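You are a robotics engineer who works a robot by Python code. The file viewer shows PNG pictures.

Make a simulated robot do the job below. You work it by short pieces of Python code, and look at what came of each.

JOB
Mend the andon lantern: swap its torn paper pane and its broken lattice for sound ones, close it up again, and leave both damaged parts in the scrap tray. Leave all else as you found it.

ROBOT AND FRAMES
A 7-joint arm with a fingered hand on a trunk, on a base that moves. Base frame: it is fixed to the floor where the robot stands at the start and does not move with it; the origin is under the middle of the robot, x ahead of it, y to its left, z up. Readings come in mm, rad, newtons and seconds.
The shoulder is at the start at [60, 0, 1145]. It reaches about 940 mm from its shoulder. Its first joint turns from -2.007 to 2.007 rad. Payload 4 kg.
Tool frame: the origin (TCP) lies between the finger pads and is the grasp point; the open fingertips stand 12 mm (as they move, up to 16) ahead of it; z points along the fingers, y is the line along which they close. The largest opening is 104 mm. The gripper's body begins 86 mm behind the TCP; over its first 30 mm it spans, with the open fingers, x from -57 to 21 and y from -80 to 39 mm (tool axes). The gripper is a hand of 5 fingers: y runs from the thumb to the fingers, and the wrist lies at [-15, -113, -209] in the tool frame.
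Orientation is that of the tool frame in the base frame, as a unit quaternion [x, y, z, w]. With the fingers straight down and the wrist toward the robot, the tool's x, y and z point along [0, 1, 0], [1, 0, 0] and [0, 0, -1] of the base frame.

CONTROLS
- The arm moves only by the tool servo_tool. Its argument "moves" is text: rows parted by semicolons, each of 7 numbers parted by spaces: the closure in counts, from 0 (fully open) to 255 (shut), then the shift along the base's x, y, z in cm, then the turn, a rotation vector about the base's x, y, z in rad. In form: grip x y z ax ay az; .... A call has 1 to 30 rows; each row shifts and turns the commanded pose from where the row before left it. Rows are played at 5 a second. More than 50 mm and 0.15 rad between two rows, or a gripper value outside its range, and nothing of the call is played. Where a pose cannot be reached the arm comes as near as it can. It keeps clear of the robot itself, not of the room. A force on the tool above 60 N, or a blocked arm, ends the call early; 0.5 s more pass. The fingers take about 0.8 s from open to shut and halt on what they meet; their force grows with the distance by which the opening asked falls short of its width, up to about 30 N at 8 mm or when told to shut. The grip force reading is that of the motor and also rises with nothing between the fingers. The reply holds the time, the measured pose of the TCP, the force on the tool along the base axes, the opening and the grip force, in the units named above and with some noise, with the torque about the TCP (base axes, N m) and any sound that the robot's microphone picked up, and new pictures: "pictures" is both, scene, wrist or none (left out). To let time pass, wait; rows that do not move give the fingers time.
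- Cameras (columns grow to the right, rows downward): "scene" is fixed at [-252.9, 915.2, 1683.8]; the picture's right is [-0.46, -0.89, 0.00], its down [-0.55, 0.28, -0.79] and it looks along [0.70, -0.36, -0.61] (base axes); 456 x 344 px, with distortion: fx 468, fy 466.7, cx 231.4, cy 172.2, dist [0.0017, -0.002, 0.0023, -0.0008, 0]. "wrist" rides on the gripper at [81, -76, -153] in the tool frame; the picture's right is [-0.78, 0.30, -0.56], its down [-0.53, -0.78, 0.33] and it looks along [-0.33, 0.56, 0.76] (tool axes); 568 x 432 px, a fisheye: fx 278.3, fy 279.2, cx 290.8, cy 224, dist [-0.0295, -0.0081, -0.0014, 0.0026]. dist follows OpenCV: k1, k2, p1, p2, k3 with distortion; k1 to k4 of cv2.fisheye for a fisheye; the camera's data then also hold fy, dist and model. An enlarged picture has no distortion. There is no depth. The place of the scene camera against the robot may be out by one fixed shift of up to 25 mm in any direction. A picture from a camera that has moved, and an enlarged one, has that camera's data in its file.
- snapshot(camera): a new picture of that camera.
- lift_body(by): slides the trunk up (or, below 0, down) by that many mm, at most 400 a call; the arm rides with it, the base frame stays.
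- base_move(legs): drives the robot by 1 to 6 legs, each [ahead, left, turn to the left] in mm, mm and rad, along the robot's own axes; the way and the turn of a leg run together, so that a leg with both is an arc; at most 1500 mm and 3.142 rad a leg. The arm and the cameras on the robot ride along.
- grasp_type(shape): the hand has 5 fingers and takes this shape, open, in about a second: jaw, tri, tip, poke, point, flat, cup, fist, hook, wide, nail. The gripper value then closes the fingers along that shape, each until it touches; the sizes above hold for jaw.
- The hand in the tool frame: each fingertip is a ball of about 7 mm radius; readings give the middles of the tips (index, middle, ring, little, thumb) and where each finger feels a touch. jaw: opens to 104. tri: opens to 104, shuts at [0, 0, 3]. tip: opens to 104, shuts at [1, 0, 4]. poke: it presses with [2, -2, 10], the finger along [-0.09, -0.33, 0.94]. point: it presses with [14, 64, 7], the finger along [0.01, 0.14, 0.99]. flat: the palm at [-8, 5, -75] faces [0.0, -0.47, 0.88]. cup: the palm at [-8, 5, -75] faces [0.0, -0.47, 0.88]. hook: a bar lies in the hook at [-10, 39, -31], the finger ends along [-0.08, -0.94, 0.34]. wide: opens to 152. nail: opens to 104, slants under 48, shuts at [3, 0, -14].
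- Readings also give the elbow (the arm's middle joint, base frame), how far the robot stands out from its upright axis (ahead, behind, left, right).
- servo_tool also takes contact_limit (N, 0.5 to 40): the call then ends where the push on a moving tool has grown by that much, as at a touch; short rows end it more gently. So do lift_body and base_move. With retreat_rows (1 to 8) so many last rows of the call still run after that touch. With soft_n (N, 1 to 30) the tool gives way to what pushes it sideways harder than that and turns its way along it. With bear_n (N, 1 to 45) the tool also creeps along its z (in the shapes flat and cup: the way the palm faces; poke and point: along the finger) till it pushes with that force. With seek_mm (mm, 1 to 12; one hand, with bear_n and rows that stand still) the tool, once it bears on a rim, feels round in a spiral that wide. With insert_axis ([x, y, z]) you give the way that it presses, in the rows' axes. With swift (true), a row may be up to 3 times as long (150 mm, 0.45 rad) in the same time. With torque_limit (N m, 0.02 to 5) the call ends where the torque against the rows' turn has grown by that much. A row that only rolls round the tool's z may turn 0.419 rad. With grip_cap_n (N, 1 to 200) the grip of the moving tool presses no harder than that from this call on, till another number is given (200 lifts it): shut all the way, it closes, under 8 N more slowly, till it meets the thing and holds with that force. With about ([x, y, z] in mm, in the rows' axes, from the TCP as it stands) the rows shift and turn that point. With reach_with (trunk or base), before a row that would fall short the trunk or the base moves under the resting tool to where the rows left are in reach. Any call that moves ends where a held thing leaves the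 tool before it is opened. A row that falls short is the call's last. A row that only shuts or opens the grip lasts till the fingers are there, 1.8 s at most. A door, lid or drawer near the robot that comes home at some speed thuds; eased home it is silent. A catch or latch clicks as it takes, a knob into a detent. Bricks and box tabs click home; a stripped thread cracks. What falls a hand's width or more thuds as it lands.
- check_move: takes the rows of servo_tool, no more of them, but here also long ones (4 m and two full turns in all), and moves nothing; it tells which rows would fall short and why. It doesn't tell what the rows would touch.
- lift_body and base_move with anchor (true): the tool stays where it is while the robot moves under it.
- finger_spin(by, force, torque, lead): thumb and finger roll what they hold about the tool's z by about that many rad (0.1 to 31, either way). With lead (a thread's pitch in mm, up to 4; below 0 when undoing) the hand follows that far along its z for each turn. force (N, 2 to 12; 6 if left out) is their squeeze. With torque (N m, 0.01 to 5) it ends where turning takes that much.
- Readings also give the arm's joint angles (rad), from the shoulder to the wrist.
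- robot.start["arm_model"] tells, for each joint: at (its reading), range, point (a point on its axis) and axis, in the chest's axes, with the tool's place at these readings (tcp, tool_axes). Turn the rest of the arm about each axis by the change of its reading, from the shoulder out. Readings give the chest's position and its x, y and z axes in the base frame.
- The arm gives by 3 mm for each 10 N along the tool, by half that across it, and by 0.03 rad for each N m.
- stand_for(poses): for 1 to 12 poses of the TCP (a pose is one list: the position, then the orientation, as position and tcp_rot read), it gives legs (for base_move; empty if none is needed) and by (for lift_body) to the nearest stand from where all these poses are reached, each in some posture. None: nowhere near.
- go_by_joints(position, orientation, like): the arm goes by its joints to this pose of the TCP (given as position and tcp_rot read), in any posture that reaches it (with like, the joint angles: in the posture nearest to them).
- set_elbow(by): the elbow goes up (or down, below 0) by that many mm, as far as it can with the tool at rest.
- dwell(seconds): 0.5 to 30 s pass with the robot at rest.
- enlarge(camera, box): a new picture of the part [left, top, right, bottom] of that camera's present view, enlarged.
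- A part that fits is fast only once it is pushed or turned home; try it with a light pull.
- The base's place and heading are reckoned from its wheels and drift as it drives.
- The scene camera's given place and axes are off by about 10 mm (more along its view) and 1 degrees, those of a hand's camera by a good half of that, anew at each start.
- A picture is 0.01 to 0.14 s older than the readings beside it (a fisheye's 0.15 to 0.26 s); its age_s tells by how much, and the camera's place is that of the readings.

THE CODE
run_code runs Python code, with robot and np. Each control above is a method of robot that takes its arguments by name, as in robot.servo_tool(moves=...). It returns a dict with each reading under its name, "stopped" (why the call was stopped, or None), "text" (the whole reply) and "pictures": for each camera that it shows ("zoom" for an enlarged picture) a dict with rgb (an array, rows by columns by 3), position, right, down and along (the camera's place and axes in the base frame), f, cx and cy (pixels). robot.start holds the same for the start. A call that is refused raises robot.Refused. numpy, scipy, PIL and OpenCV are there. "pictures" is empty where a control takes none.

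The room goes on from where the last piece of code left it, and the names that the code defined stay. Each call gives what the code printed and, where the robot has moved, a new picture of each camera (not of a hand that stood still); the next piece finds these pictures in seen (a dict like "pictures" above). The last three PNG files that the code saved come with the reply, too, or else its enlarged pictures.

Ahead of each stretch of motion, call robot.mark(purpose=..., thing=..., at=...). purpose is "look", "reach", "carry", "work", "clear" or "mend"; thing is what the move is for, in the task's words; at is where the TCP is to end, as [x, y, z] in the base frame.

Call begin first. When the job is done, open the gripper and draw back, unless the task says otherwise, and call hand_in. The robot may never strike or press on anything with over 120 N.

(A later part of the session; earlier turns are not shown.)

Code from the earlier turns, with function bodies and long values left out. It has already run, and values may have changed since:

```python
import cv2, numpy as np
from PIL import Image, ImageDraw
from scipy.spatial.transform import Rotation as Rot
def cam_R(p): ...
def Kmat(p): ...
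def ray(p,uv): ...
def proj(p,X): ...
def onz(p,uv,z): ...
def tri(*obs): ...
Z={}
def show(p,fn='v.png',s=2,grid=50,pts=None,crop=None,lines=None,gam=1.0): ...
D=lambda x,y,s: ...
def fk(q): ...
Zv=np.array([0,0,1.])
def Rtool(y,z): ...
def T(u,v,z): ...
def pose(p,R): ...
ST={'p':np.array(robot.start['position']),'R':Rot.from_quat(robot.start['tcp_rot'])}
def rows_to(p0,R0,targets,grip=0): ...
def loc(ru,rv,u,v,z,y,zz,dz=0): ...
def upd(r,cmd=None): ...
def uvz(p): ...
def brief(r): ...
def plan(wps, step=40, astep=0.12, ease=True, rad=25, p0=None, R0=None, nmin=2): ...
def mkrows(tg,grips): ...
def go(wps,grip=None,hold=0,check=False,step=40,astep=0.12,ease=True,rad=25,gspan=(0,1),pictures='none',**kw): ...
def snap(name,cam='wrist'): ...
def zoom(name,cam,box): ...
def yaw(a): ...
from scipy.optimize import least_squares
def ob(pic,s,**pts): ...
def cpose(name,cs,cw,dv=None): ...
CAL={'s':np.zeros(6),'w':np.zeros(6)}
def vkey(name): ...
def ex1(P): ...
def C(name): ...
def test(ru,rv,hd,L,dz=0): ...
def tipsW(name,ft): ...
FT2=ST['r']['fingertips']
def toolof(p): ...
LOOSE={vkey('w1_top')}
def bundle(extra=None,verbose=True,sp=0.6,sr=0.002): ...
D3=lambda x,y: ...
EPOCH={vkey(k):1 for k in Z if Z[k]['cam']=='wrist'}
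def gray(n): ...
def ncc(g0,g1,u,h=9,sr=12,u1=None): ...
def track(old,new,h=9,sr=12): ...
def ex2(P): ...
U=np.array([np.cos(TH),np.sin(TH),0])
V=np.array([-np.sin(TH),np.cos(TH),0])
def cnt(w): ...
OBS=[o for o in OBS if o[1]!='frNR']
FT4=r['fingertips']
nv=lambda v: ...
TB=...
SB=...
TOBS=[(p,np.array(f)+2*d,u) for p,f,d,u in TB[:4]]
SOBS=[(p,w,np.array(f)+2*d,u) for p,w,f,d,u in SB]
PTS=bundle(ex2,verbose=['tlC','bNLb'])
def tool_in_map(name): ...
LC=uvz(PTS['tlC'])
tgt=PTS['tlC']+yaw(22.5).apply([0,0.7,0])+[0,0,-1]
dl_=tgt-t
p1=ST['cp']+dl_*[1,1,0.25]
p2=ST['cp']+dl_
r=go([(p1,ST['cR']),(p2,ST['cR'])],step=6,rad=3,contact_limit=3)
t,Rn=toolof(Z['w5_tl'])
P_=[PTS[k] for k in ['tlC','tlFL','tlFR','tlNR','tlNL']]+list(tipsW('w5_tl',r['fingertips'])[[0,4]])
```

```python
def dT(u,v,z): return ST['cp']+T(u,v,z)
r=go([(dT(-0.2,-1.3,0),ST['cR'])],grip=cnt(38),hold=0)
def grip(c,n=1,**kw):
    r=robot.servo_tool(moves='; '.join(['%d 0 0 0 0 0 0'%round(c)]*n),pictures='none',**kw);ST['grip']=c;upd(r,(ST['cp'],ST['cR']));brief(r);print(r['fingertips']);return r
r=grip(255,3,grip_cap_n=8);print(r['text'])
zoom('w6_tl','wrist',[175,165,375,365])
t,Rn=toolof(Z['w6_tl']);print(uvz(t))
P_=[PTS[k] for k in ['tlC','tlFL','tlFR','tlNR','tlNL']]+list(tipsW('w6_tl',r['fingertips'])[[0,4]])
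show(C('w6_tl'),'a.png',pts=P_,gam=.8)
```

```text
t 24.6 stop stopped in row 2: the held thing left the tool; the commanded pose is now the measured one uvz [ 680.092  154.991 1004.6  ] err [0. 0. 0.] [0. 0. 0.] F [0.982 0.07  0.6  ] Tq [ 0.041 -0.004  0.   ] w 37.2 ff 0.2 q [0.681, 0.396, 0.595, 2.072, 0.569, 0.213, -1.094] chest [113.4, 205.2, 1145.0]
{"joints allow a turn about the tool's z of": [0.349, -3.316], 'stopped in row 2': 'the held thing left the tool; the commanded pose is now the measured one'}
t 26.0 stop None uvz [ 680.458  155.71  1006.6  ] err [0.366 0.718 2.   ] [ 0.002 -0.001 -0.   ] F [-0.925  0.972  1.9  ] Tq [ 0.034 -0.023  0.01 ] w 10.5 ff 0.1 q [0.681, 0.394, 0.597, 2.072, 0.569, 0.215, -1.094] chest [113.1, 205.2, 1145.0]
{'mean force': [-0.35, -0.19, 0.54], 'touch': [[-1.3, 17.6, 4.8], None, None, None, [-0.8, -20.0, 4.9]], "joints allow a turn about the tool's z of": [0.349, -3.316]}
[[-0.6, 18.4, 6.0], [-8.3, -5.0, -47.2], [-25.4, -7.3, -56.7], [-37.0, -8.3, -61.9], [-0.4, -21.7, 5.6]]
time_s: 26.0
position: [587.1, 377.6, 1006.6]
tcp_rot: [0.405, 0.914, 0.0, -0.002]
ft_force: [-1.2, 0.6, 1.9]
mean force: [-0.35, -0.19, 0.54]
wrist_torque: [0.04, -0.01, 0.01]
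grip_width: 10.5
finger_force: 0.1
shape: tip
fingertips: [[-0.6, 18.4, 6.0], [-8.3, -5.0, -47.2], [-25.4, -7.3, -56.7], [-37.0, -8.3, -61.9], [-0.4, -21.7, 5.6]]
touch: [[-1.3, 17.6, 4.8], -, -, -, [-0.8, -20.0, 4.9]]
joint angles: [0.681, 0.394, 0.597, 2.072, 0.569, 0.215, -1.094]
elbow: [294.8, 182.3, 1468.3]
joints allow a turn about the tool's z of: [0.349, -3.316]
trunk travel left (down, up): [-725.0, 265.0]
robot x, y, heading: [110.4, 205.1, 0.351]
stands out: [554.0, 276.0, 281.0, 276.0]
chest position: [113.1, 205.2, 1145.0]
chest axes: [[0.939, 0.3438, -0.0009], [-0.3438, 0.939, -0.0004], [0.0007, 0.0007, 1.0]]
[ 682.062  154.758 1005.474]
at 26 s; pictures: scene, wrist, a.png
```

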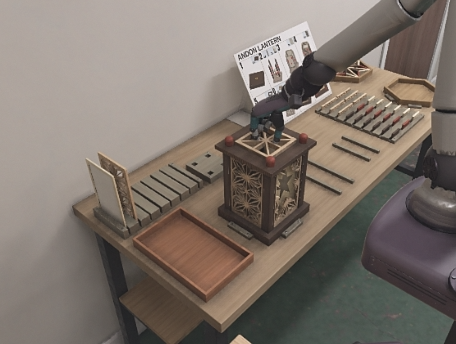

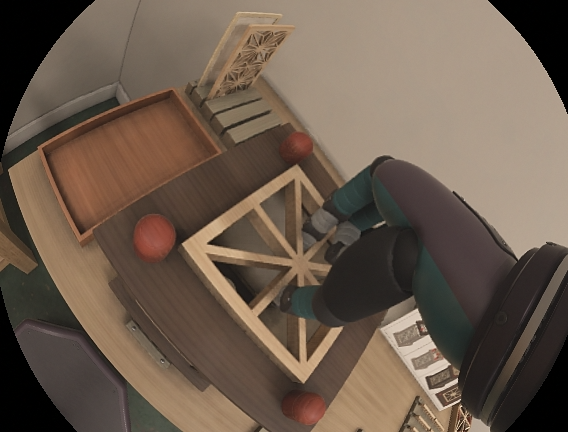

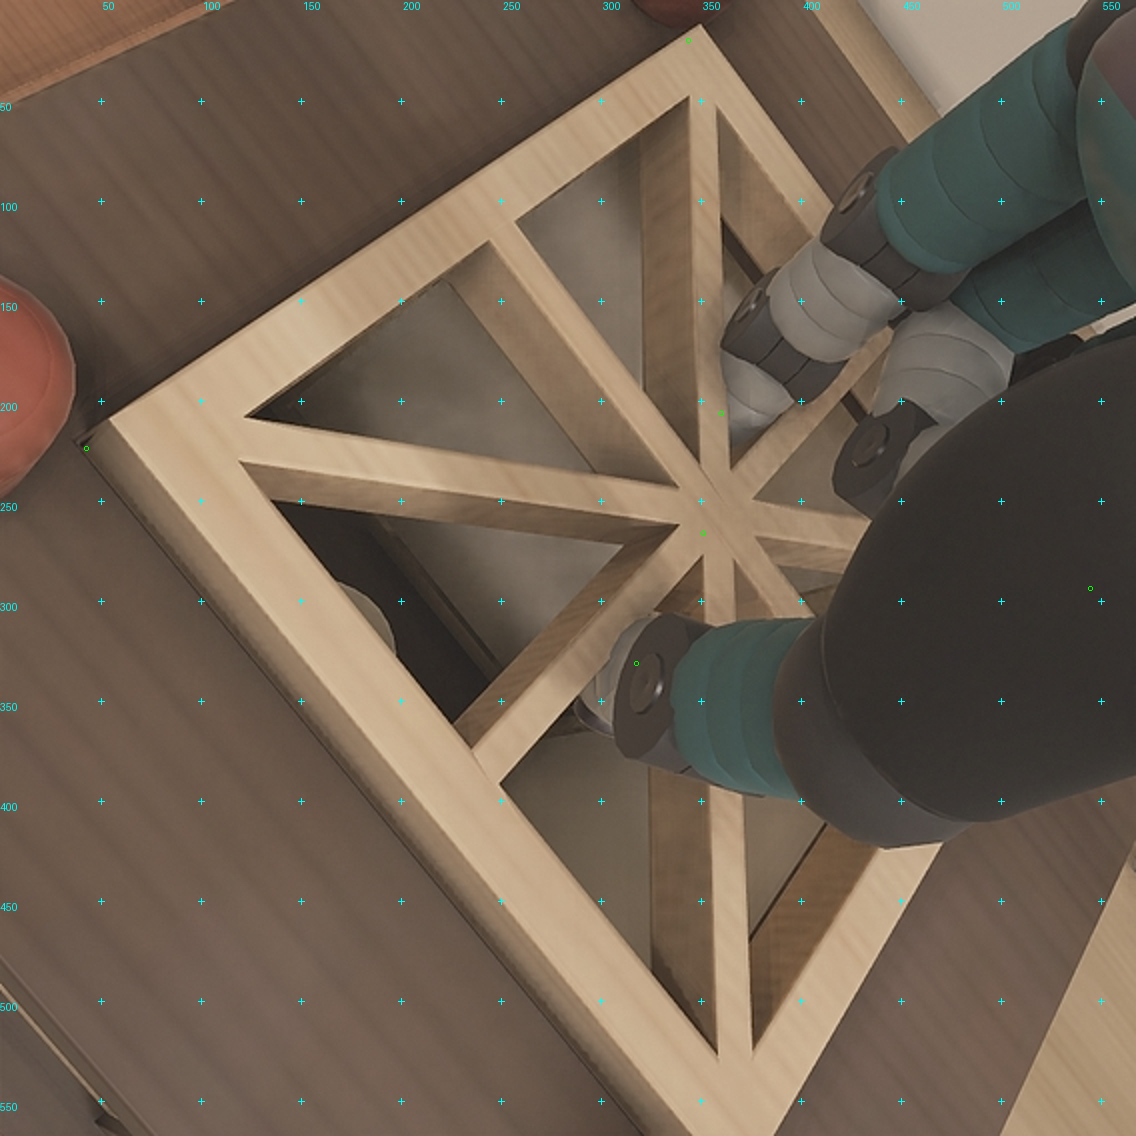

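```python
MEM={}
MEM['tl_pick']=(ST['cp'].copy(),ST['cR'],ST['p'].copy())
robot.mark(purpose='carry',thing='top lattice, to the spare rails',at=list(T(648,-296,790)))
r=go([(dT(0,0,45),ST['cR'])],step=10,hold=2);print(r['fingertips'],r.get('touch'))
zoom('w7_tl','wrist',[165,155,385,395]);zoom('s7','scene',[215,85,315,175])
show(C('w7_tl'),'a.png',gam=.8);show(C('s7'),'b.png',gam=.8)
```

```text
t 28.2 stop None uvz [ 681.33   155.182 1050.2  ] err [1.238 0.191 0.6  ] [0. 0. 0.] F [-0.41   0.042 -0.3  ] Tq [0.016 0.015 0.02 ] w 0.0 ff 7.8 q [0.649, 0.272, 0.545, 2.033, 0.536, 0.358, -1.0] chest [113.3, 205.2, 1145.0]
{'mean force': [-0.24, 0.14, -0.06], 'touch': [[1.8, 13.0, 4.8], None, None, None, [-0.4, -21.3, 4.1]], "joints allow a turn about the tool's z of": [0.175, -3.142]}
[[0.1, 14.4, 5.5], [-8.4, -3.0, -57.7], [-25.2, -5.0, -65.1], [-36.7, -6.1, -69.3], [-1.1, -22.5, 6.9]] [[1.8, 13.0, 4.8], None, None, None, [-0.4, -21.3, 4.1]]
at 28 s; pictures: scene, wrist, a.png, b.png
```

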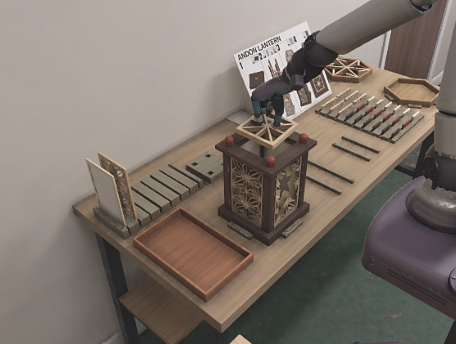

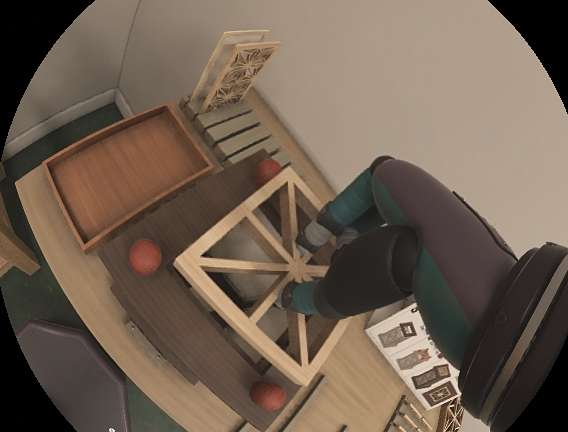

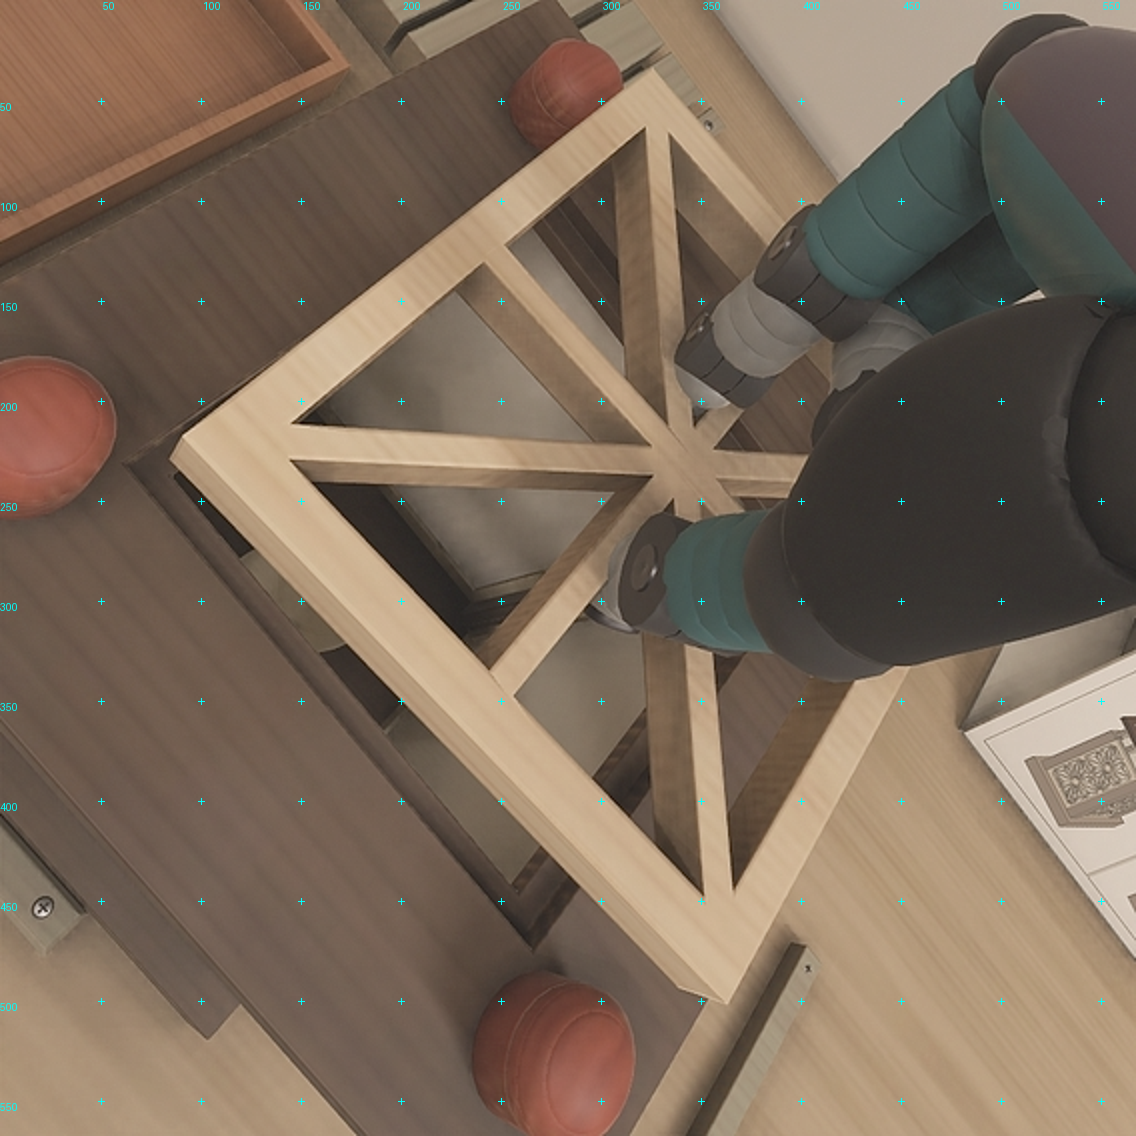

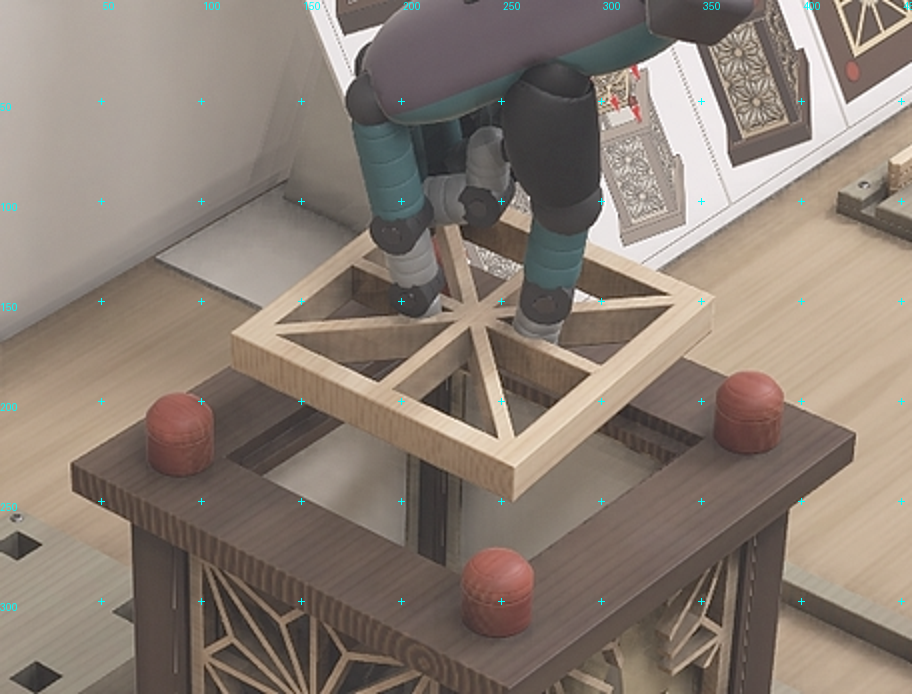

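```python
RT=lambda: Rot.from_matrix(np.array([U,V,Zv]).T)
def fitpose(obs,p0,R0,verbose=True,prior=None):
    # obs: (cam dict, model point, uv)
    def res(x):
        R=Rot.from_rotvec(x[3:])*R0
        o=[(proj(c,p0+x[:3]+R.apply(m))-np.array(u)) for c,m,u in obs]
        o=np.concatenate(o)
        if prior is not None: o=np.r_[o,x/np.array(prior)]
        return o
    s=least_squares(res,np.zeros(6),loss='soft_l1',x_scale=[1,1,1,.01,.01,.01]);x=s.x
    p=p0+x[:3];R=Rot.from_rotvec(x[3:])*R0
    if verbose: print('pos',uvz(p),'rot deg (uvz)',np.degrees((RT().inv()*R).as_rotvec()),'sd',np.sqrt(np.diag(np.linalg.inv(s.jac.T@s.jac)))*[1,1,1,57,57,57],'res',np.round(s.fun,1))
    return p,R
h=55.3
cw_,cs_=C('w7_tl'),C('s7')
O=[(cw_,[h,h,0],D(654,68,2)),(cw_,[-h,h,0],D(183,436,2)),(cw_,[-h,-h,0],D(726,1003,2)),(cw_,[-47.2,43.7,0],D(289,460,2)),(cw_,[-47.2,-43.7,0],D(706,899,2)),(cw_,[43.7,47.2,0],D(646,127,2)),(cw_,[2.6,47.2,0],D(506,246,2)),(cw_,[-6.2,2.6,0],D(653,476,2)),(cw_,[-47.2,-2.6,0],D(513,696,2))]
Os=[(cs_,[h,h,0],D(231,335,2)),(cs_,[-h,h,0],D(514,466,2)),(cs_,[-h,-h,0],D(714,298,2)),(cs_,[0,0,0],D(470,318,2))]
p,R=fitpose(O,ST['p'],RT());p,R=fitpose(Os,ST['p'],RT());p,R=fitpose(O+Os,ST['p'],RT())
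for th_ in [12,13,14,15]: print(th_,(proj(cs_,p+R.apply([-h,h,-th_]))+.5)*2,(proj(cw_,p+R.apply([-h,-h,-th_]))+.5)*2)
print(uvz(toolof(Z['w7_tl'])[0]))
```

```text
pos [ 678.759  152.869 1048.587] rot deg (uvz) [-3.78  -3.142  2.79 ] sd [0.237 0.135 0.368 0.533 0.782 0.181] res [-0.3 -0.2 -0.1  0.3  0.4  0.9  0.2 -0.2 -1.1 -1.3  0.5  0.2 -0.3 -0.1  0.1  0.1  0.3 -0. ]
pos [ 678.158  151.809 1048.056] rot deg (uvz) [-2.902 -2.187  3.04 ] sd [5.42  3.544 4.035 0.577 0.708 0.533] res [-0.4  0.3 -0.1 -0.  -0.4  0.2  1.4 -0.5]
pos [ 678.516  152.864 1048.634] rot deg (uvz) [-3.037 -2.459  2.9  ] sd [0.208 0.133 0.318 0.355 0.479 0.162] res [-0.8 -0.2 -0.2  0.1  0.3  1.6  0.4 -0.2 -1.1 -0.6  0.1  0.2 -0.2 -0.3 -0.1  0.5  0.8  0.8 -2.  -0.4 -1.9  0.3 -1.7  0.2 -0.1 -0.8]
12 [508.615 497.375] [682.953 991.297]
13 [508.486 499.924] [679.544 990.135]
14 [508.357 502.47 ] [676.168 988.985]
15 [508.228 505.013] [672.825 987.845]
[ 681.724  154.365 1048.353]
at 28 s; pictures: none, as the robot has not moved
```

```python
def tool_for(p,R,pd,Rd):
    dR=Rd*R.inv(); return pd+dR.apply(ST['cp']-p), dR*ST['cR']
pt,Rt=tool_for(p,R,T(648,-297,782.5),RT())
print(uvz(pt))
W=[(T(675,110,1066),Rt),(T(665,-60,1066),Rt),(pt+T(0,0,70),Rt),(pt+T(0,0,14),Rt)]
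go(W,check=True)
r=go(W,rad=45)
r=go([(pt+T(0,0,-4),Rt)],step=4,ease=False,contact_limit=2.5);print(r['fingertips'],r.get('touch'))
zoom('w8_tl','wrist',[165,155,385,395]);zoom('s8','scene',[310,110,400,180])
show(C('w8_tl'),'a.png',gam=.8);show(C('s8'),'b.png',gam=.8)
```

```text
[ 649.722 -295.008  783.504]
17 rows: every row is in reach
t 32.8 stop None uvz [ 651.176 -294.516  797.2  ] err [ 1.454  0.492 -0.304] [ 0.003 -0.001  0.001] F [ 0.402 -0.358 -0.4  ] Tq [ 0.003 -0.022 -0.01 ] w 0.0 ff 7.5 q [1.166, 1.332, 0.318, 0.97, 0.422, 0.864, -1.686] chest [114.4, 202.0, 1145.2]
{'touch': [[1.9, 11.8, 4.2], None, None, None, [-2.2, -20.2, 4.1]], "joints allow a turn about the tool's z of": [3.316, -0.698]}
t 34.5 stop stopped in row 5: the force on the tool changed by as much as was asked; the commanded pose now lies on the row's line, as far along as the tool got uvz [ 650.923 -295.807  784.1  ] err [0. 0. 0.] [0. 0. 0.] F [ 0.3  -0.64  0.9 ] Tq [ 0.003  0.009 -0.02 ] w 0.0 ff 7.9 q [1.161, 1.363, 0.319, 0.948, 0.419, 0.859, -1.691] chest [114.3, 202.0, 1145.1]
{'touch': [[0.9, 12.1, 4.2], None, None, None, [-1.3, -21.6, 4.0]], "joints allow a turn about the tool's z of": [3.316, -0.698], 'stopped in row 5': "the force on the tool changed by as much as was asked; the commanded pose now lies on the row's line, as far along as the tool got"}
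[[1.1, 13.4, 5.8], [-8.4, -3.0, -57.7], [-25.6, -4.8, -66.2], [-36.7, -6.1, -69.3], [-2.1, -22.0, 6.0]] [[0.9, 12.1, 4.2], None, None, None, [-1.3, -21.6, 4.0]]
at 34 s; pictures: scene, wrist, a.png, b.png
```

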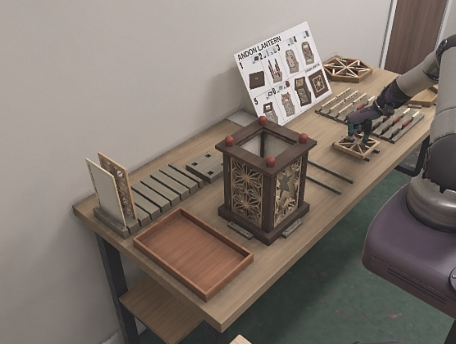

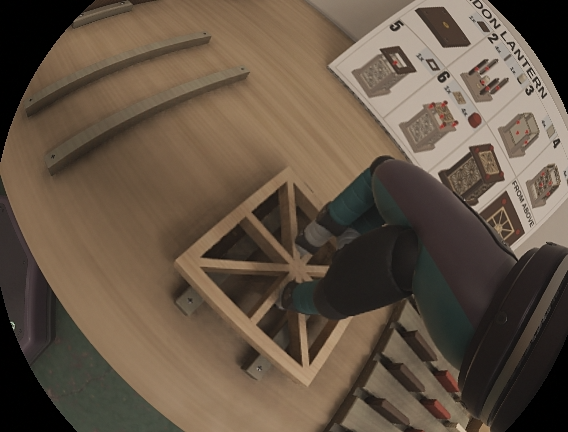

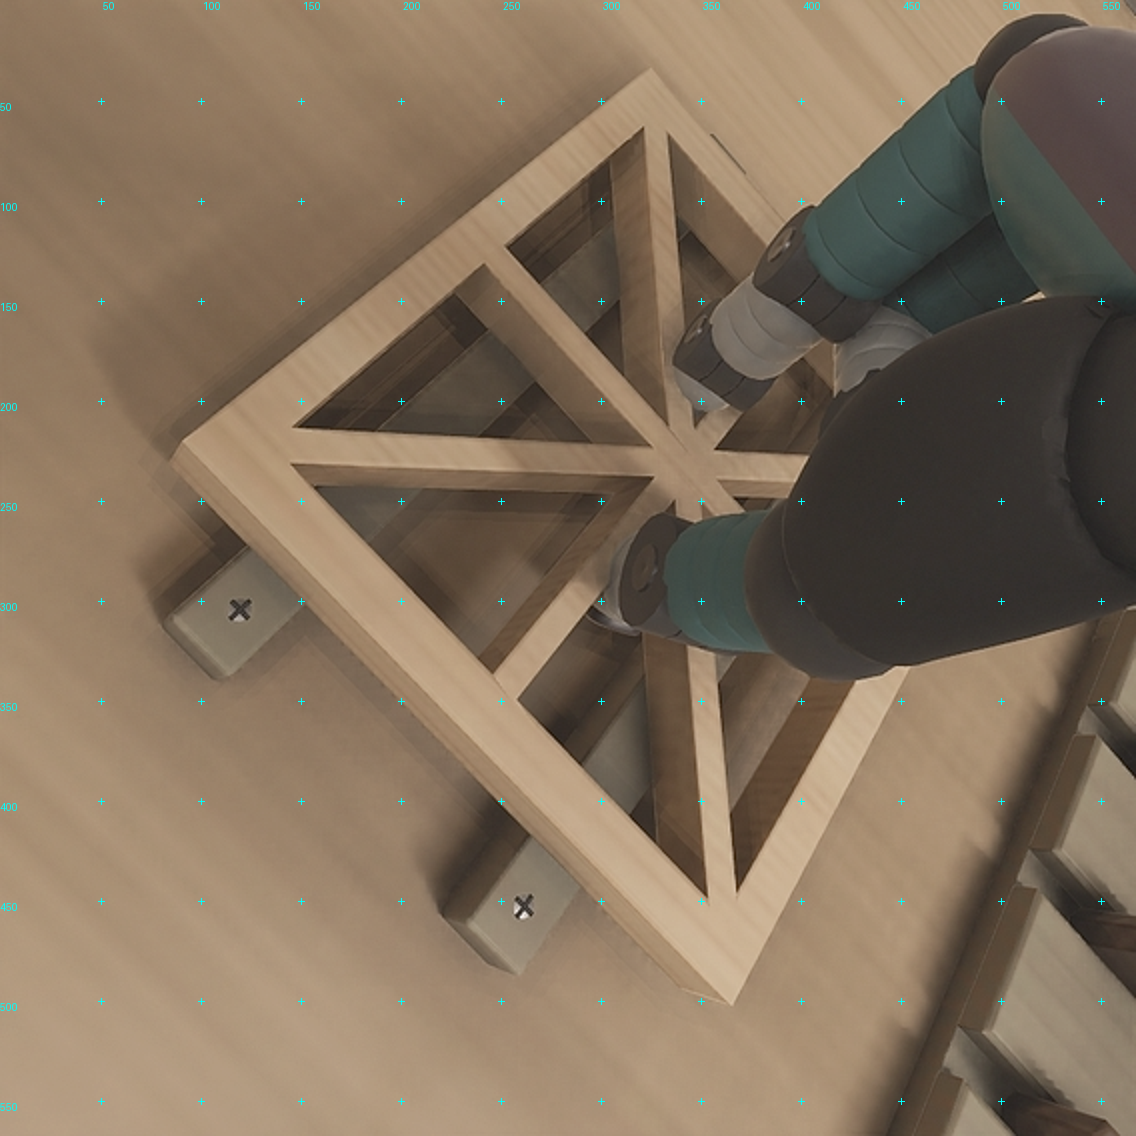

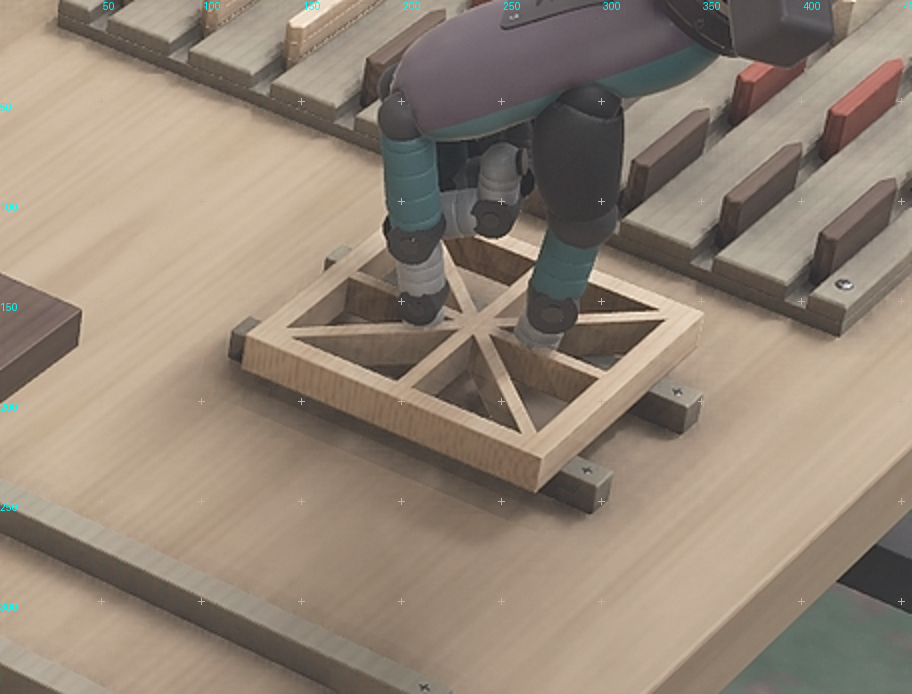

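```python
MEM['tl_park']=(ST['cp'].copy(),ST['cR'],ST['p'].copy())
ob('w8_tl',2,k2n=(240,609),k3n=(524,907))
ob('s8',2,k2n=(587,470),k3n=(678,391),kx=(845,284),k1n=(424,687))
ob('s7',2,frFL=(71,464),frNR=(855,433),rcFL=(228,458),rcNR=(704,438))
ob('w7_tl',2,rcNL=(124,464),rcNR=(533,949),sN2=(43,907),k1f=(808,968),r3=(709,124))
ob('w4_all',2,frNR=(897,633))
def ex2(P):
    o=ex1(P)+[(P['tlNL'][2]-P['tlFL'][2])/0.2]
    o+=list((P['tlC']-(P['tlNL']+P['tlFL']+P['tlNR']+P['tlFR'])/4)/0.3)
    o+=[(P[a][2]-P[b][2])/0.3 for a,b in [('k2n','k3n'),('k2n','k1n'),('k2n','k0n'),('k2n','k2f'),('k2n','k1f'),('frNR','frNL'),('rcNR','frNL')] if a in P and b in P]
    return o
PTS=bundle(ex2,verbose=['tlC','bNLb','k2n','k3n','k0n','k1n','k1f','frNL','frFL','frNR','rcNR','bNLt','pNLb'])
def circ(c,r,n=25): return [np.array(c)+T(r*np.cos(a),r*np.sin(a),0) for a in np.linspace(0,2*np.pi,n)]
FC=(PTS['frFL']+PTS['frNR'])/2;print(uvz(FC))
def caplines(a,r,h1,h2):
    L=[]
    for su in (-1,1):
        for sv in (-1,1):
            c=FC+T(su*a,sv*a,0);L+=[circ(c,r),circ(c+[0,0,h1],r),circ(c+[0,0,h2],3)]
    return L
L=caplines(68,10.5,13,24)
show(C('w4_all'),'a.png',s=4,crop=(290,20,520,300),lines=L,gam=.8,grid=0);show(C('s5'),'b.png',s=2.5,lines=L,gam=.8)
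```

```text
cost 61.49549223792049 cs [ 7.34   9.676 23.911  0.004  0.     0.019] cw [-5.135  8.802  3.978 -0.005  0.004 -0.004] sd [0.571 0.618 1.1   0.002 0.002 0.002] drift [ 0.845 -2.662 -0.004]
[[ 0.57  -1.135 -0.301 -0.002  0.    -0.004]
 [ 0.844 -1.708  0.495 -0.001  0.001 -0.004]
 [-0.438  0.608 -0.145  0.    -0.     0.002]
 [-0.088 -3.259  0.534 -0.001  0.    -0.003]
 [ 0.206  0.039  0.117 -0.001 -0.001  0.   ]
 [-0.505 -0.618  0.29  -0.002  0.     0.   ]
 [-0.083 -1.685 -0.006 -0.001  0.     0.   ]]
bNLb [587.347 245.225 757.652] [1.173 0.875 1.902]
bNLt [587.37  245.086 784.892] [1.085 0.805 1.716]
frFL [770.715 244.948 997.512] [1.229 0.691 1.141]
frNL [587.794 245.188 997.528] [0.924 0.7   1.141]
frNR [586.626  63.    997.619] [1.07  0.987 1.18 ]
k0n [565.417 -61.124 769.807] [1.007 1.254 1.76 ]
k1f [ 761.194 -131.702  769.698] [1.454 1.557 1.778]
k1n [ 564.812 -130.904  769.906] [1.047 1.481 1.759]
k2n [ 584.753 -266.165  769.808] [1.041 1.886 1.747]
k3n [ 584.553 -326.379  769.786] [1.172 2.262 1.804]
pNLb [601.517 231.266 785.298] [1.242 0.843 1.917]
rcNR [623.397  97.167 997.535] [0.996 0.821 1.174]
tlC [ 679.212  153.319 1005.649] [0.983 0.632 1.132]
[('w2b_ix', 'tip mm x3', array([-2.104,  0.893])), ('w2b_ix', 'tip mm x3', array([-0.797, -2.098])), ('w2b_ix', 'tip mm x3', array([-1.853,  0.065])), ('s2b_hand', 'tip mm', array([-3.212,  1.081])), ('s2b_hand', 'tip mm', array([-4.25 ,  1.888]))]
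[678.671 153.974 997.566]
at 34 s; pictures: a.png, b.png
```

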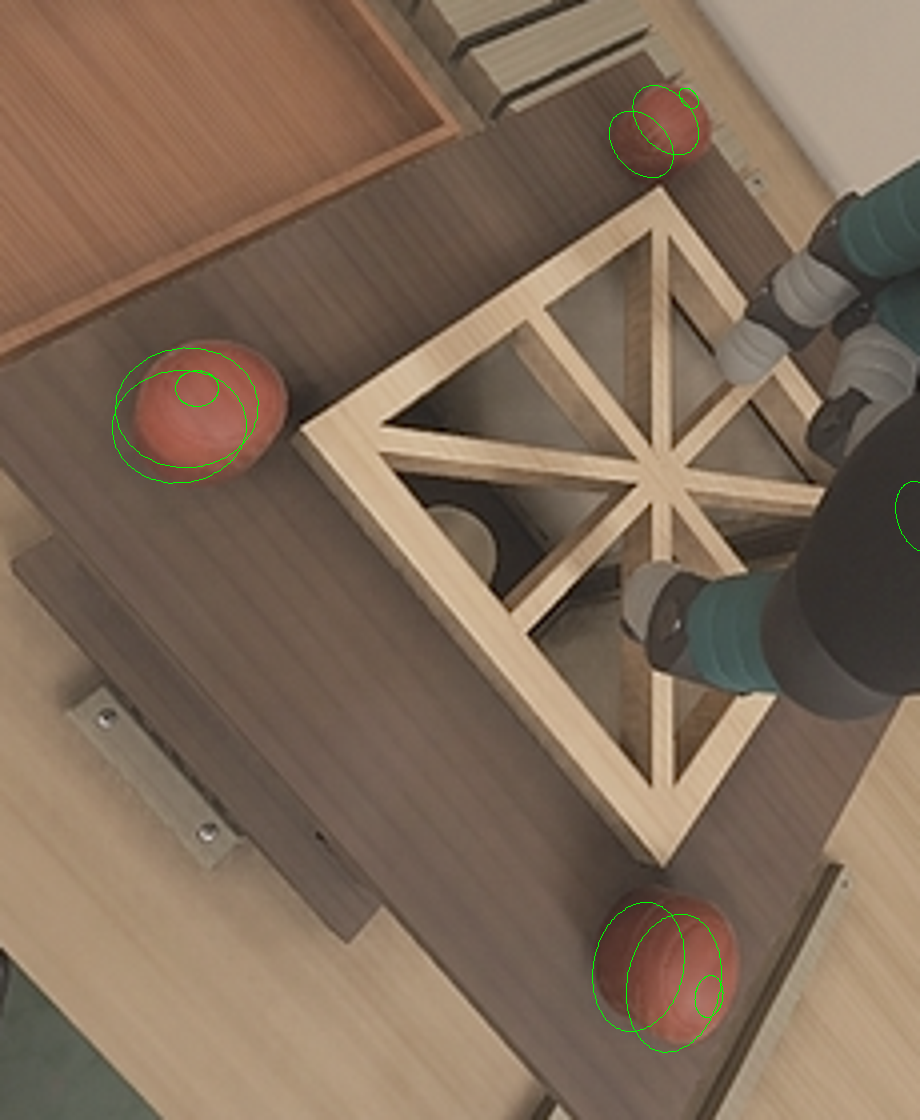

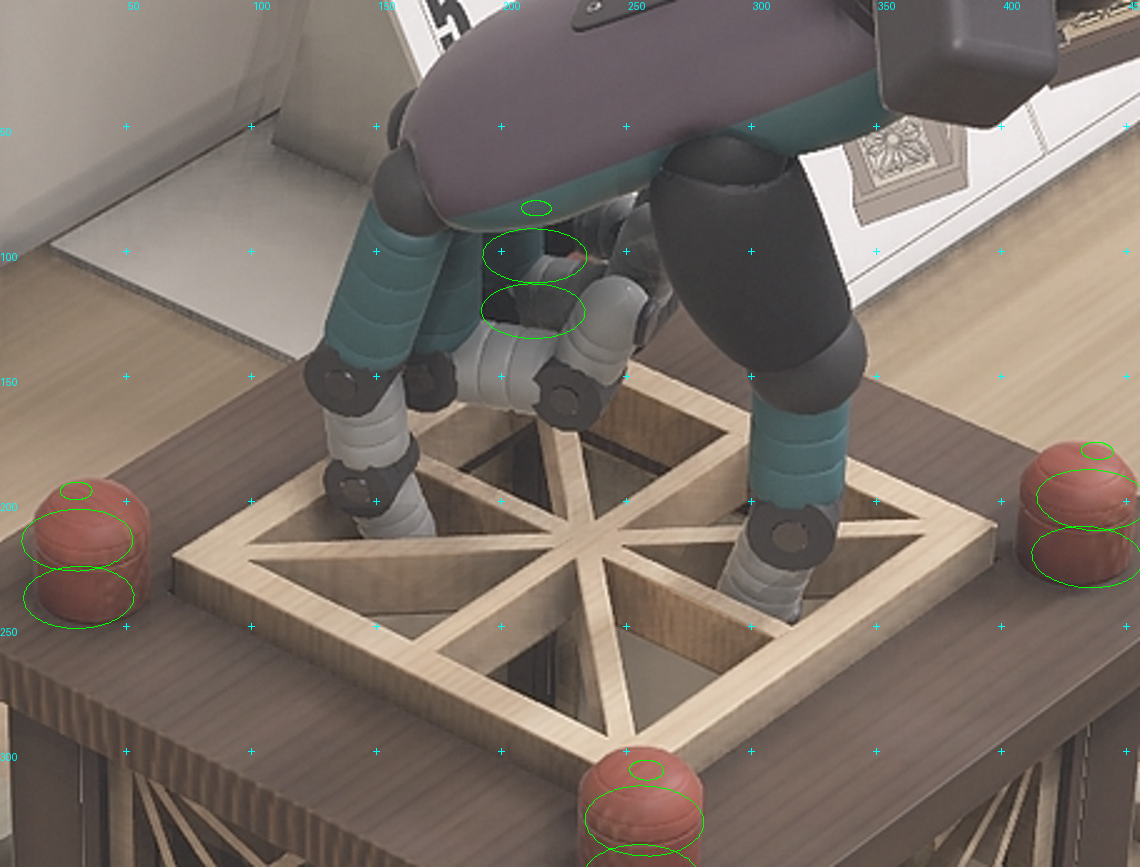

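```python
def bundle(extra=None,verbose=True,sp=0.6,sr=0.002):
    names=sorted({n for _,n,_ in OBS if len({vkey(p) for p,m,_ in OBS if m==n})>1})
    O=[o for o in OBS if o[1] in names]
    views=sorted({vkey(p) for p,_,_ in O if Z[p]['cam']=='wrist'})
    X0=np.array([PTS[n] if n in PTS else tri(*[(C(p),u) for p,m,u in O if m==n])[0] for n in names])
    pics=sorted({p for p,_,_ in O}); idx={p:[names.index(m) for q,m,_ in O if q==p] for p in pics}; uv={p:np.array([u for q,m,u in O if q==p]) for p in pics}
    nv=len(views);vi={p:views.index(vkey(p)) for p in pics if Z[p]['cam']=='wrist'}
    old=np.array([v in EPOCH for v in views]);lo=np.array([8. if v in LOOSE else 1. for v in views])[:,None]
    def dvs(x):
        dv=x[15:15+6*nv].reshape(-1,6).copy()
        for i in np.where(old)[0]:
            dv[i,:3]+=np.r_[x[12:14],0]+np.cross([0,0,x[14]],np.array(views[i])-[580,390,0]); dv[i,5]+=x[14]
        return dv
    def res(x,detail=False):
        cs,cw=x[:6],x[6:12];dv0=x[15:15+6*nv].reshape(-1,6);dv=dvs(x);Xp=x[15+6*nv:].reshape(-1,3);out=[];det=[]
        for p in pics:
            c=cpose(p,cs,cw,dv[vi[p]] if p in vi else None)
            e=np.array(proj(c,Xp[idx[p]])).reshape(-1,2)-uv[p]; out.append(e.ravel()/0.7)
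            if detail: det+= [(p,names[i],ee) for i,ee in zip(idx[p],e)]
        for p,ft,u in TOBS:
            t,Rn=toolof(Z[p]); e=(proj(cpose(p,cs,cw),t+Rn@ft)-u)/(Z[p]['f']/200); out.append(e/0.7); det.append((p,'tip mm x2',e*2))
        for p,wp,ft,u in SOBS:
            t,Rn=toolof(Z[wp]); Xt=t+Rn@ft
            if vkey(wp) in EPOCH: Xt=Xt+np.r_[x[12:14],0]+np.cross([0,0,x[14]],Xt-[580,390,0])
            e=(proj(cpose(p,cs,cw),Xt)-u)/(Z[p]['f']/1150); out.append(e/1.0); det.append((p,'tip mm',e))
        if detail: return det
        out+=[cs[:3]/18,cs[3:]/0.017,cw[:3]/5,cw[3:]/0.01,x[12:14]/10,x[14:15]/0.03,(dv0[:,:3]/sp/lo).ravel(),(dv0[:,3:]/sr/lo).ravel()]
        if extra: out.append(np.array(extra(dict(zip(names,Xp)))))
        return np.concatenate(out)
    x0=np.r_[CAL['s'],CAL['w'],CAL.get('drift',np.zeros(3)),np.array([CAL.get('dv0',{}).get(v,np.zeros(6)) for v in views]).ravel(),X0.ravel()]
    s=least_squares(res,x0,x_scale='jac',max_nfev=6)
    s=least_squares(res,s.x,loss='soft_l1',f_scale=1.5,x_scale='jac',max_nfev=8)
    x=s.x;CAL['s'],CAL['w'],CAL['drift']=x[:6],x[6:12],x[12:15];P=dict(zip(names,x[15+6*nv:].reshape(-1,3)))
    sd=np.sqrt(np.diag(np.linalg.inv(s.jac.T@s.jac)))
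    CAL['dv']=dict(zip(views,dvs(x)));CAL['dv0']=dict(zip(views,x[15:15+6*nv].reshape(-1,6)))
    print('cost',s.cost,'cs',x[:6],'cw',x[6:12],'sd',sd[6:12],'drift',x[12:15]);print(x[15:15+6*nv].reshape(-1,6))
    if verbose:
        for i,n in enumerate(names):
            if verbose is True or n in verbose: print(n,uvz(P[n]),sd[15+6*nv+3*i:18+6*nv+3*i])
    print([(p,n,e) for p,n,e in res(x,True) if np.abs(e).max()>1.8])
    return P
TOBS=[(p,np.array(f)+1*d,u) for p,f,d,u in TB[:4]]+[('w5_tl',np.array([-0.2,34.4,4.1])+nv([0,-.45,1]),D(750,326,2)),('w5_tl',np.array([-0.1,-35.9,3.4])+nv([0,.4,1]),D(598,763,2))]
SOBS=[(p,w,np.array(f)+1*d,u) for p,w,f,d,u in SB]
PTS=bundle(ex2,verbose=['tlC','bNLb','k2n','k3n','k0n','k1n','k1f','frNL','frFL','frNR','rcNR','bNLt','pNLb'])
def redmask(p):
    a=cv2.GaussianBlur(p['rgb'].astype(np.float32),(0,0),0.7); return (a[...,0]-a[...,1])/(a[...,0]+a[...,1]+10)
def cappts(c,R,r,h1,h2,e=1.0):
    an=np.linspace(0,2*np.pi,48,endpoint=False);prof=[(r,0),(r,h1)]+[(r*np.cos(t)**e,h1+(h2-h1)*np.sin(t)**e) for t in np.linspace(0.2,1.5,8)]
    return np.array(c)+R.apply(np.concatenate([np.c_[a*np.cos(an),a*np.sin(an),np.full(48,z)] for a,z in prof]))
from scipy.spatial import ConvexHull
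def hulld(P2,B):
    eq=ConvexHull(P2).equations; return (B@eq[:,:2].T+eq[:,2]).max(1)
def capedge(cam,c,R,thr=0.17,band=8,shape=(11,14,26)):
    from skimage import measure
    B=np.concatenate([k[:,::-1] for k in measure.find_contours(redmask(cam),thr)])
    return B[np.abs(hulld(proj(cam,cappts(c,R,*shape)),B))<band]
try:
    import skimage;print('skimage ok')
except Exception as e: print(e)
m=redmask(Z['s7']);Image.fromarray(np.uint8(np.clip(m*600,0,255))).resize((912,820)).save('a.png')
m=redmask(Z['w3_top']);Image.fromarray(np.uint8(np.clip(m*600,0,255))).save('b.png')
```

```text
cost 45.4216995612843 cs [ 9.65   8.628 24.572  0.004 -0.002  0.02 ] cw [-4.574  8.691  3.339 -0.004  0.003 -0.005] sd [0.446 0.489 0.871 0.002 0.002 0.002] drift [ 1.304 -7.177 -0.008]
[[ 0.108 -0.262 -0.151 -0.001  0.    -0.   ]
 [ 0.396  0.767  0.554 -0.001  0.001 -0.001]
 [-0.153  0.41  -0.18   0.001 -0.     0.001]
 [-0.135  0.327  0.399  0.001  0.    -0.   ]
 [ 0.528 -0.23  -0.027  0.    -0.001 -0.001]
 [-0.365 -0.609  0.271 -0.001  0.    -0.   ]
 [-0.043 -0.14  -0.013 -0.     0.     0.   ]]
bNLb [587.555 245.15  759.155] [0.965 0.737 1.399]
bNLt [587.576 244.972 786.328] [0.87  0.664 1.207]
frFL [770.695 244.695 998.578] [0.893 0.552 0.822]
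frNL [587.968 244.783 998.604] [0.739 0.574 0.822]
frNR [586.9    62.971 998.702] [0.891 0.788 0.873]
k0n [565.853 -60.425 771.46 ] [0.889 0.754 1.285]
k1f [ 761.093 -130.478  771.486] [1.166 0.845 1.299]
k1n [ 565.27  -129.908  771.563] [0.927 0.803 1.283]
k2n [ 585.197 -264.657  771.491] [0.917 0.735 1.264]
k3n [ 585.08  -324.543  771.472] [1.026 0.929 1.323]
pNLb [601.691 231.207 786.772] [1.046 0.713 1.468]
rcNR [623.57   97.22  998.605] [0.819 0.661 0.868]
tlC [ 679.343  153.146 1006.607] [0.767 0.509 0.836]
[]
No module named 'skimage'
at 34 s; pictures: a.png, b.png
```

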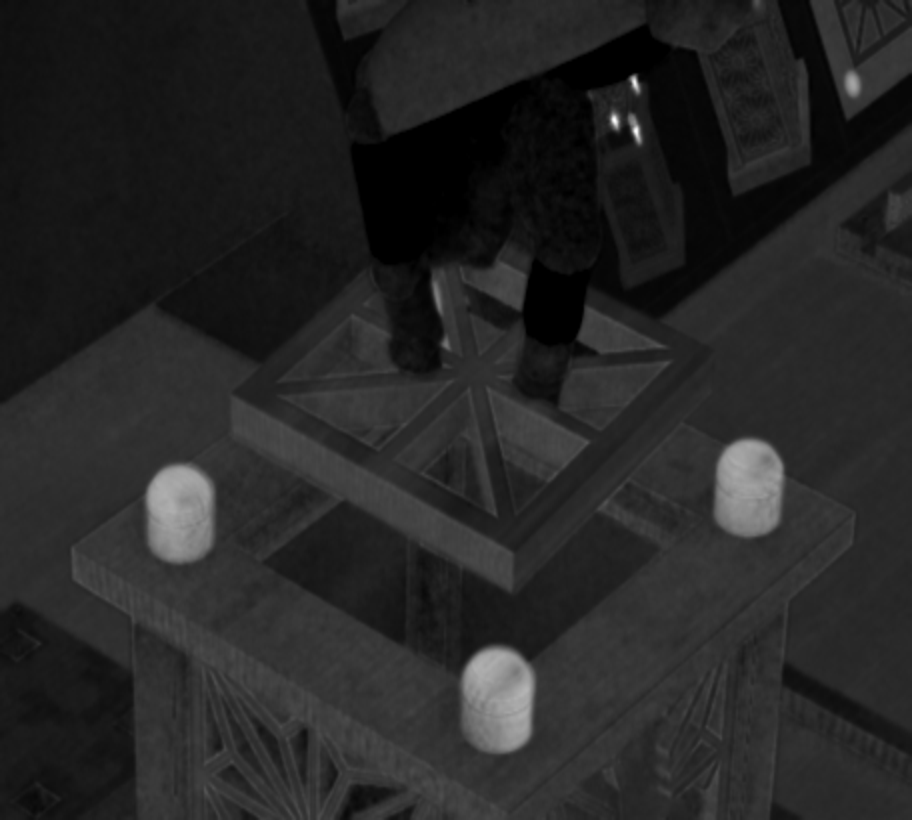

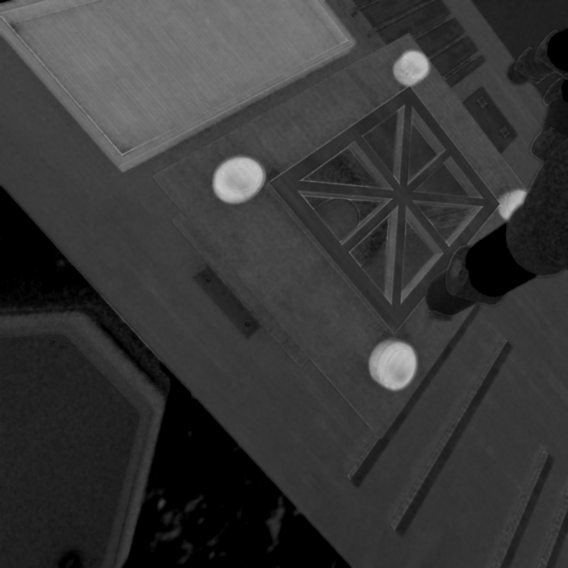

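```python
def isopts(m,thr):
    a=m-thr;P=[]
    i,j=np.where(a[:,:-1]*a[:,1:]<0);P.append(np.c_[j+a[i,j]/(a[i,j]-a[i,j+1]),i])
    i,j=np.where(a[:-1]*a[1:]<0);P.append(np.c_[j,i+a[i,j]/(a[i,j]-a[i+1,j])])
    return np.concatenate(P)
def capedge(cam,c,R,thr=0.19,band=8,shape=(11,14,26,1)):
    B=isopts(redmask(cam),thr)
    return B[np.abs(hulld(proj(cam,cappts(c,R,*shape)),B))<band]
FC=(PTS['frFL']+PTS['frNR'])/2; I3=Rot.identity()
SG={'NL':(-1,1),'FL':(1,1),'NR':(-1,-1),'FR':(1,-1)}
CAP={k:FC+T(66*s[0],66*s[1],0) for k,s in SG.items()}
use=[('s_top',['NL','FL','NR','FR']),('s7',['NL','FL','NR']),('w3_top',['NL','FL','NR']),('w4_all',['NL','FL','NR']),('w_top',['NL','FL']),('w1_top',['NL','FL'])]
E=[(C(n),k,capedge(C(n),CAP[k],I3,band=5)[::3]) for n,ks in use for k in ks]
def res(x):
    cc={k:CAP[k]+T(*x[2*i:2*i+2],x[8]) for i,k in enumerate(SG)}
    return np.concatenate([hulld(proj(c,cappts(cc[k],I3,*x[9:13])),B) for c,k,B in E])
s=least_squares(res,np.r_[np.zeros(9),11,14,26,1],loss='soft_l1',f_scale=0.5,diff_step=1e-3,max_nfev=20);x=s.x;print(x,np.median(np.abs(s.fun)))
CSH=tuple(x[9:13]);CAP={k:CAP[k]+T(*x[2*i:2*i+2],x[8]) for i,k in enumerate(SG)}
for k in CAP: print(k,uvz(CAP[k]))
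print(uvz(FC))
```

```text
[ 0.364 -0.693  0.367 -0.814  0.21  -0.545 -0.686  0.45   0.96  10.648 16.077 23.699  1.431] 0.46942513423340415
NL [613.161 219.14  999.6  ]
FL [745.164 219.019 999.6  ]
NR [613.007  87.288 999.6  ]
FR [744.111  88.283 999.6  ]
[678.797 153.833 998.64 ]
at 34 s; pictures: none, as the robot has not moved
```

```python
LC=np.array([679.1,153.3,998.7])
CAP={k:T(LC[0]+66*s[0],LC[1]+66*s[1],LC[2]) for k,s in SG.items()}
CSH=(10.9,17,24.7,1.43)
robot.mark(purpose='clear',thing='top lattice',at=list(ST['cp']+[0,0,40]))
r=grip(cnt(52),2)
r=go([(dT(0,0,28),ST['cR'])],step=14)
zoom('w9_tl','wrist',[165,155,385,395]);snap('w9')['cam']='wrist'
show(C('w9'),'a.png',gam=.8,pts=[T(800,v,759.5) for v in (-80,-122,-164,-206)]+[T(900,v,759.5) for v in (-80,-122,-164,-206)])
```

```text
t 35.7 stop None uvz [ 650.614 -295.483  784.   ] err [-0.308  0.324 -0.1  ] [ 0.002 -0.001 -0.   ] F [-0.264 -0.436  0.3  ] Tq [-0.019  0.007 -0.02 ] w 53.1 ff 0.1 q [1.164, 1.361, 0.319, 0.951, 0.421, 0.855, -1.693] chest [114.3, 202.0, 1145.2]
{'mean force': [0.28, 0.18, 0.08], "joints allow a turn about the tool's z of": [3.316, -0.698]}
[[-0.7, 33.5, 3.7], [-9.1, -3.6, -47.1], [-25.1, -6.3, -56.3], [-36.8, -7.0, -63.3], [0.1, -33.9, 2.7]]
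t 36.6 stop None uvz [ 648.984 -296.17   812.6  ] err [-1.939 -0.363  0.5  ] [-0.     0.    -0.002] F [-0.214  0.29   0.4  ] Tq [-0.009  0.003  0.01 ] w 52.4 ff 0.1 q [1.169, 1.3, 0.321, 0.988, 0.417, 0.874, -1.672] chest [114.2, 202.1, 1145.2]
{"joints allow a turn about the tool's z of": [3.316, -0.698]}
at 37 s; pictures: scene, wrist, a.png
```

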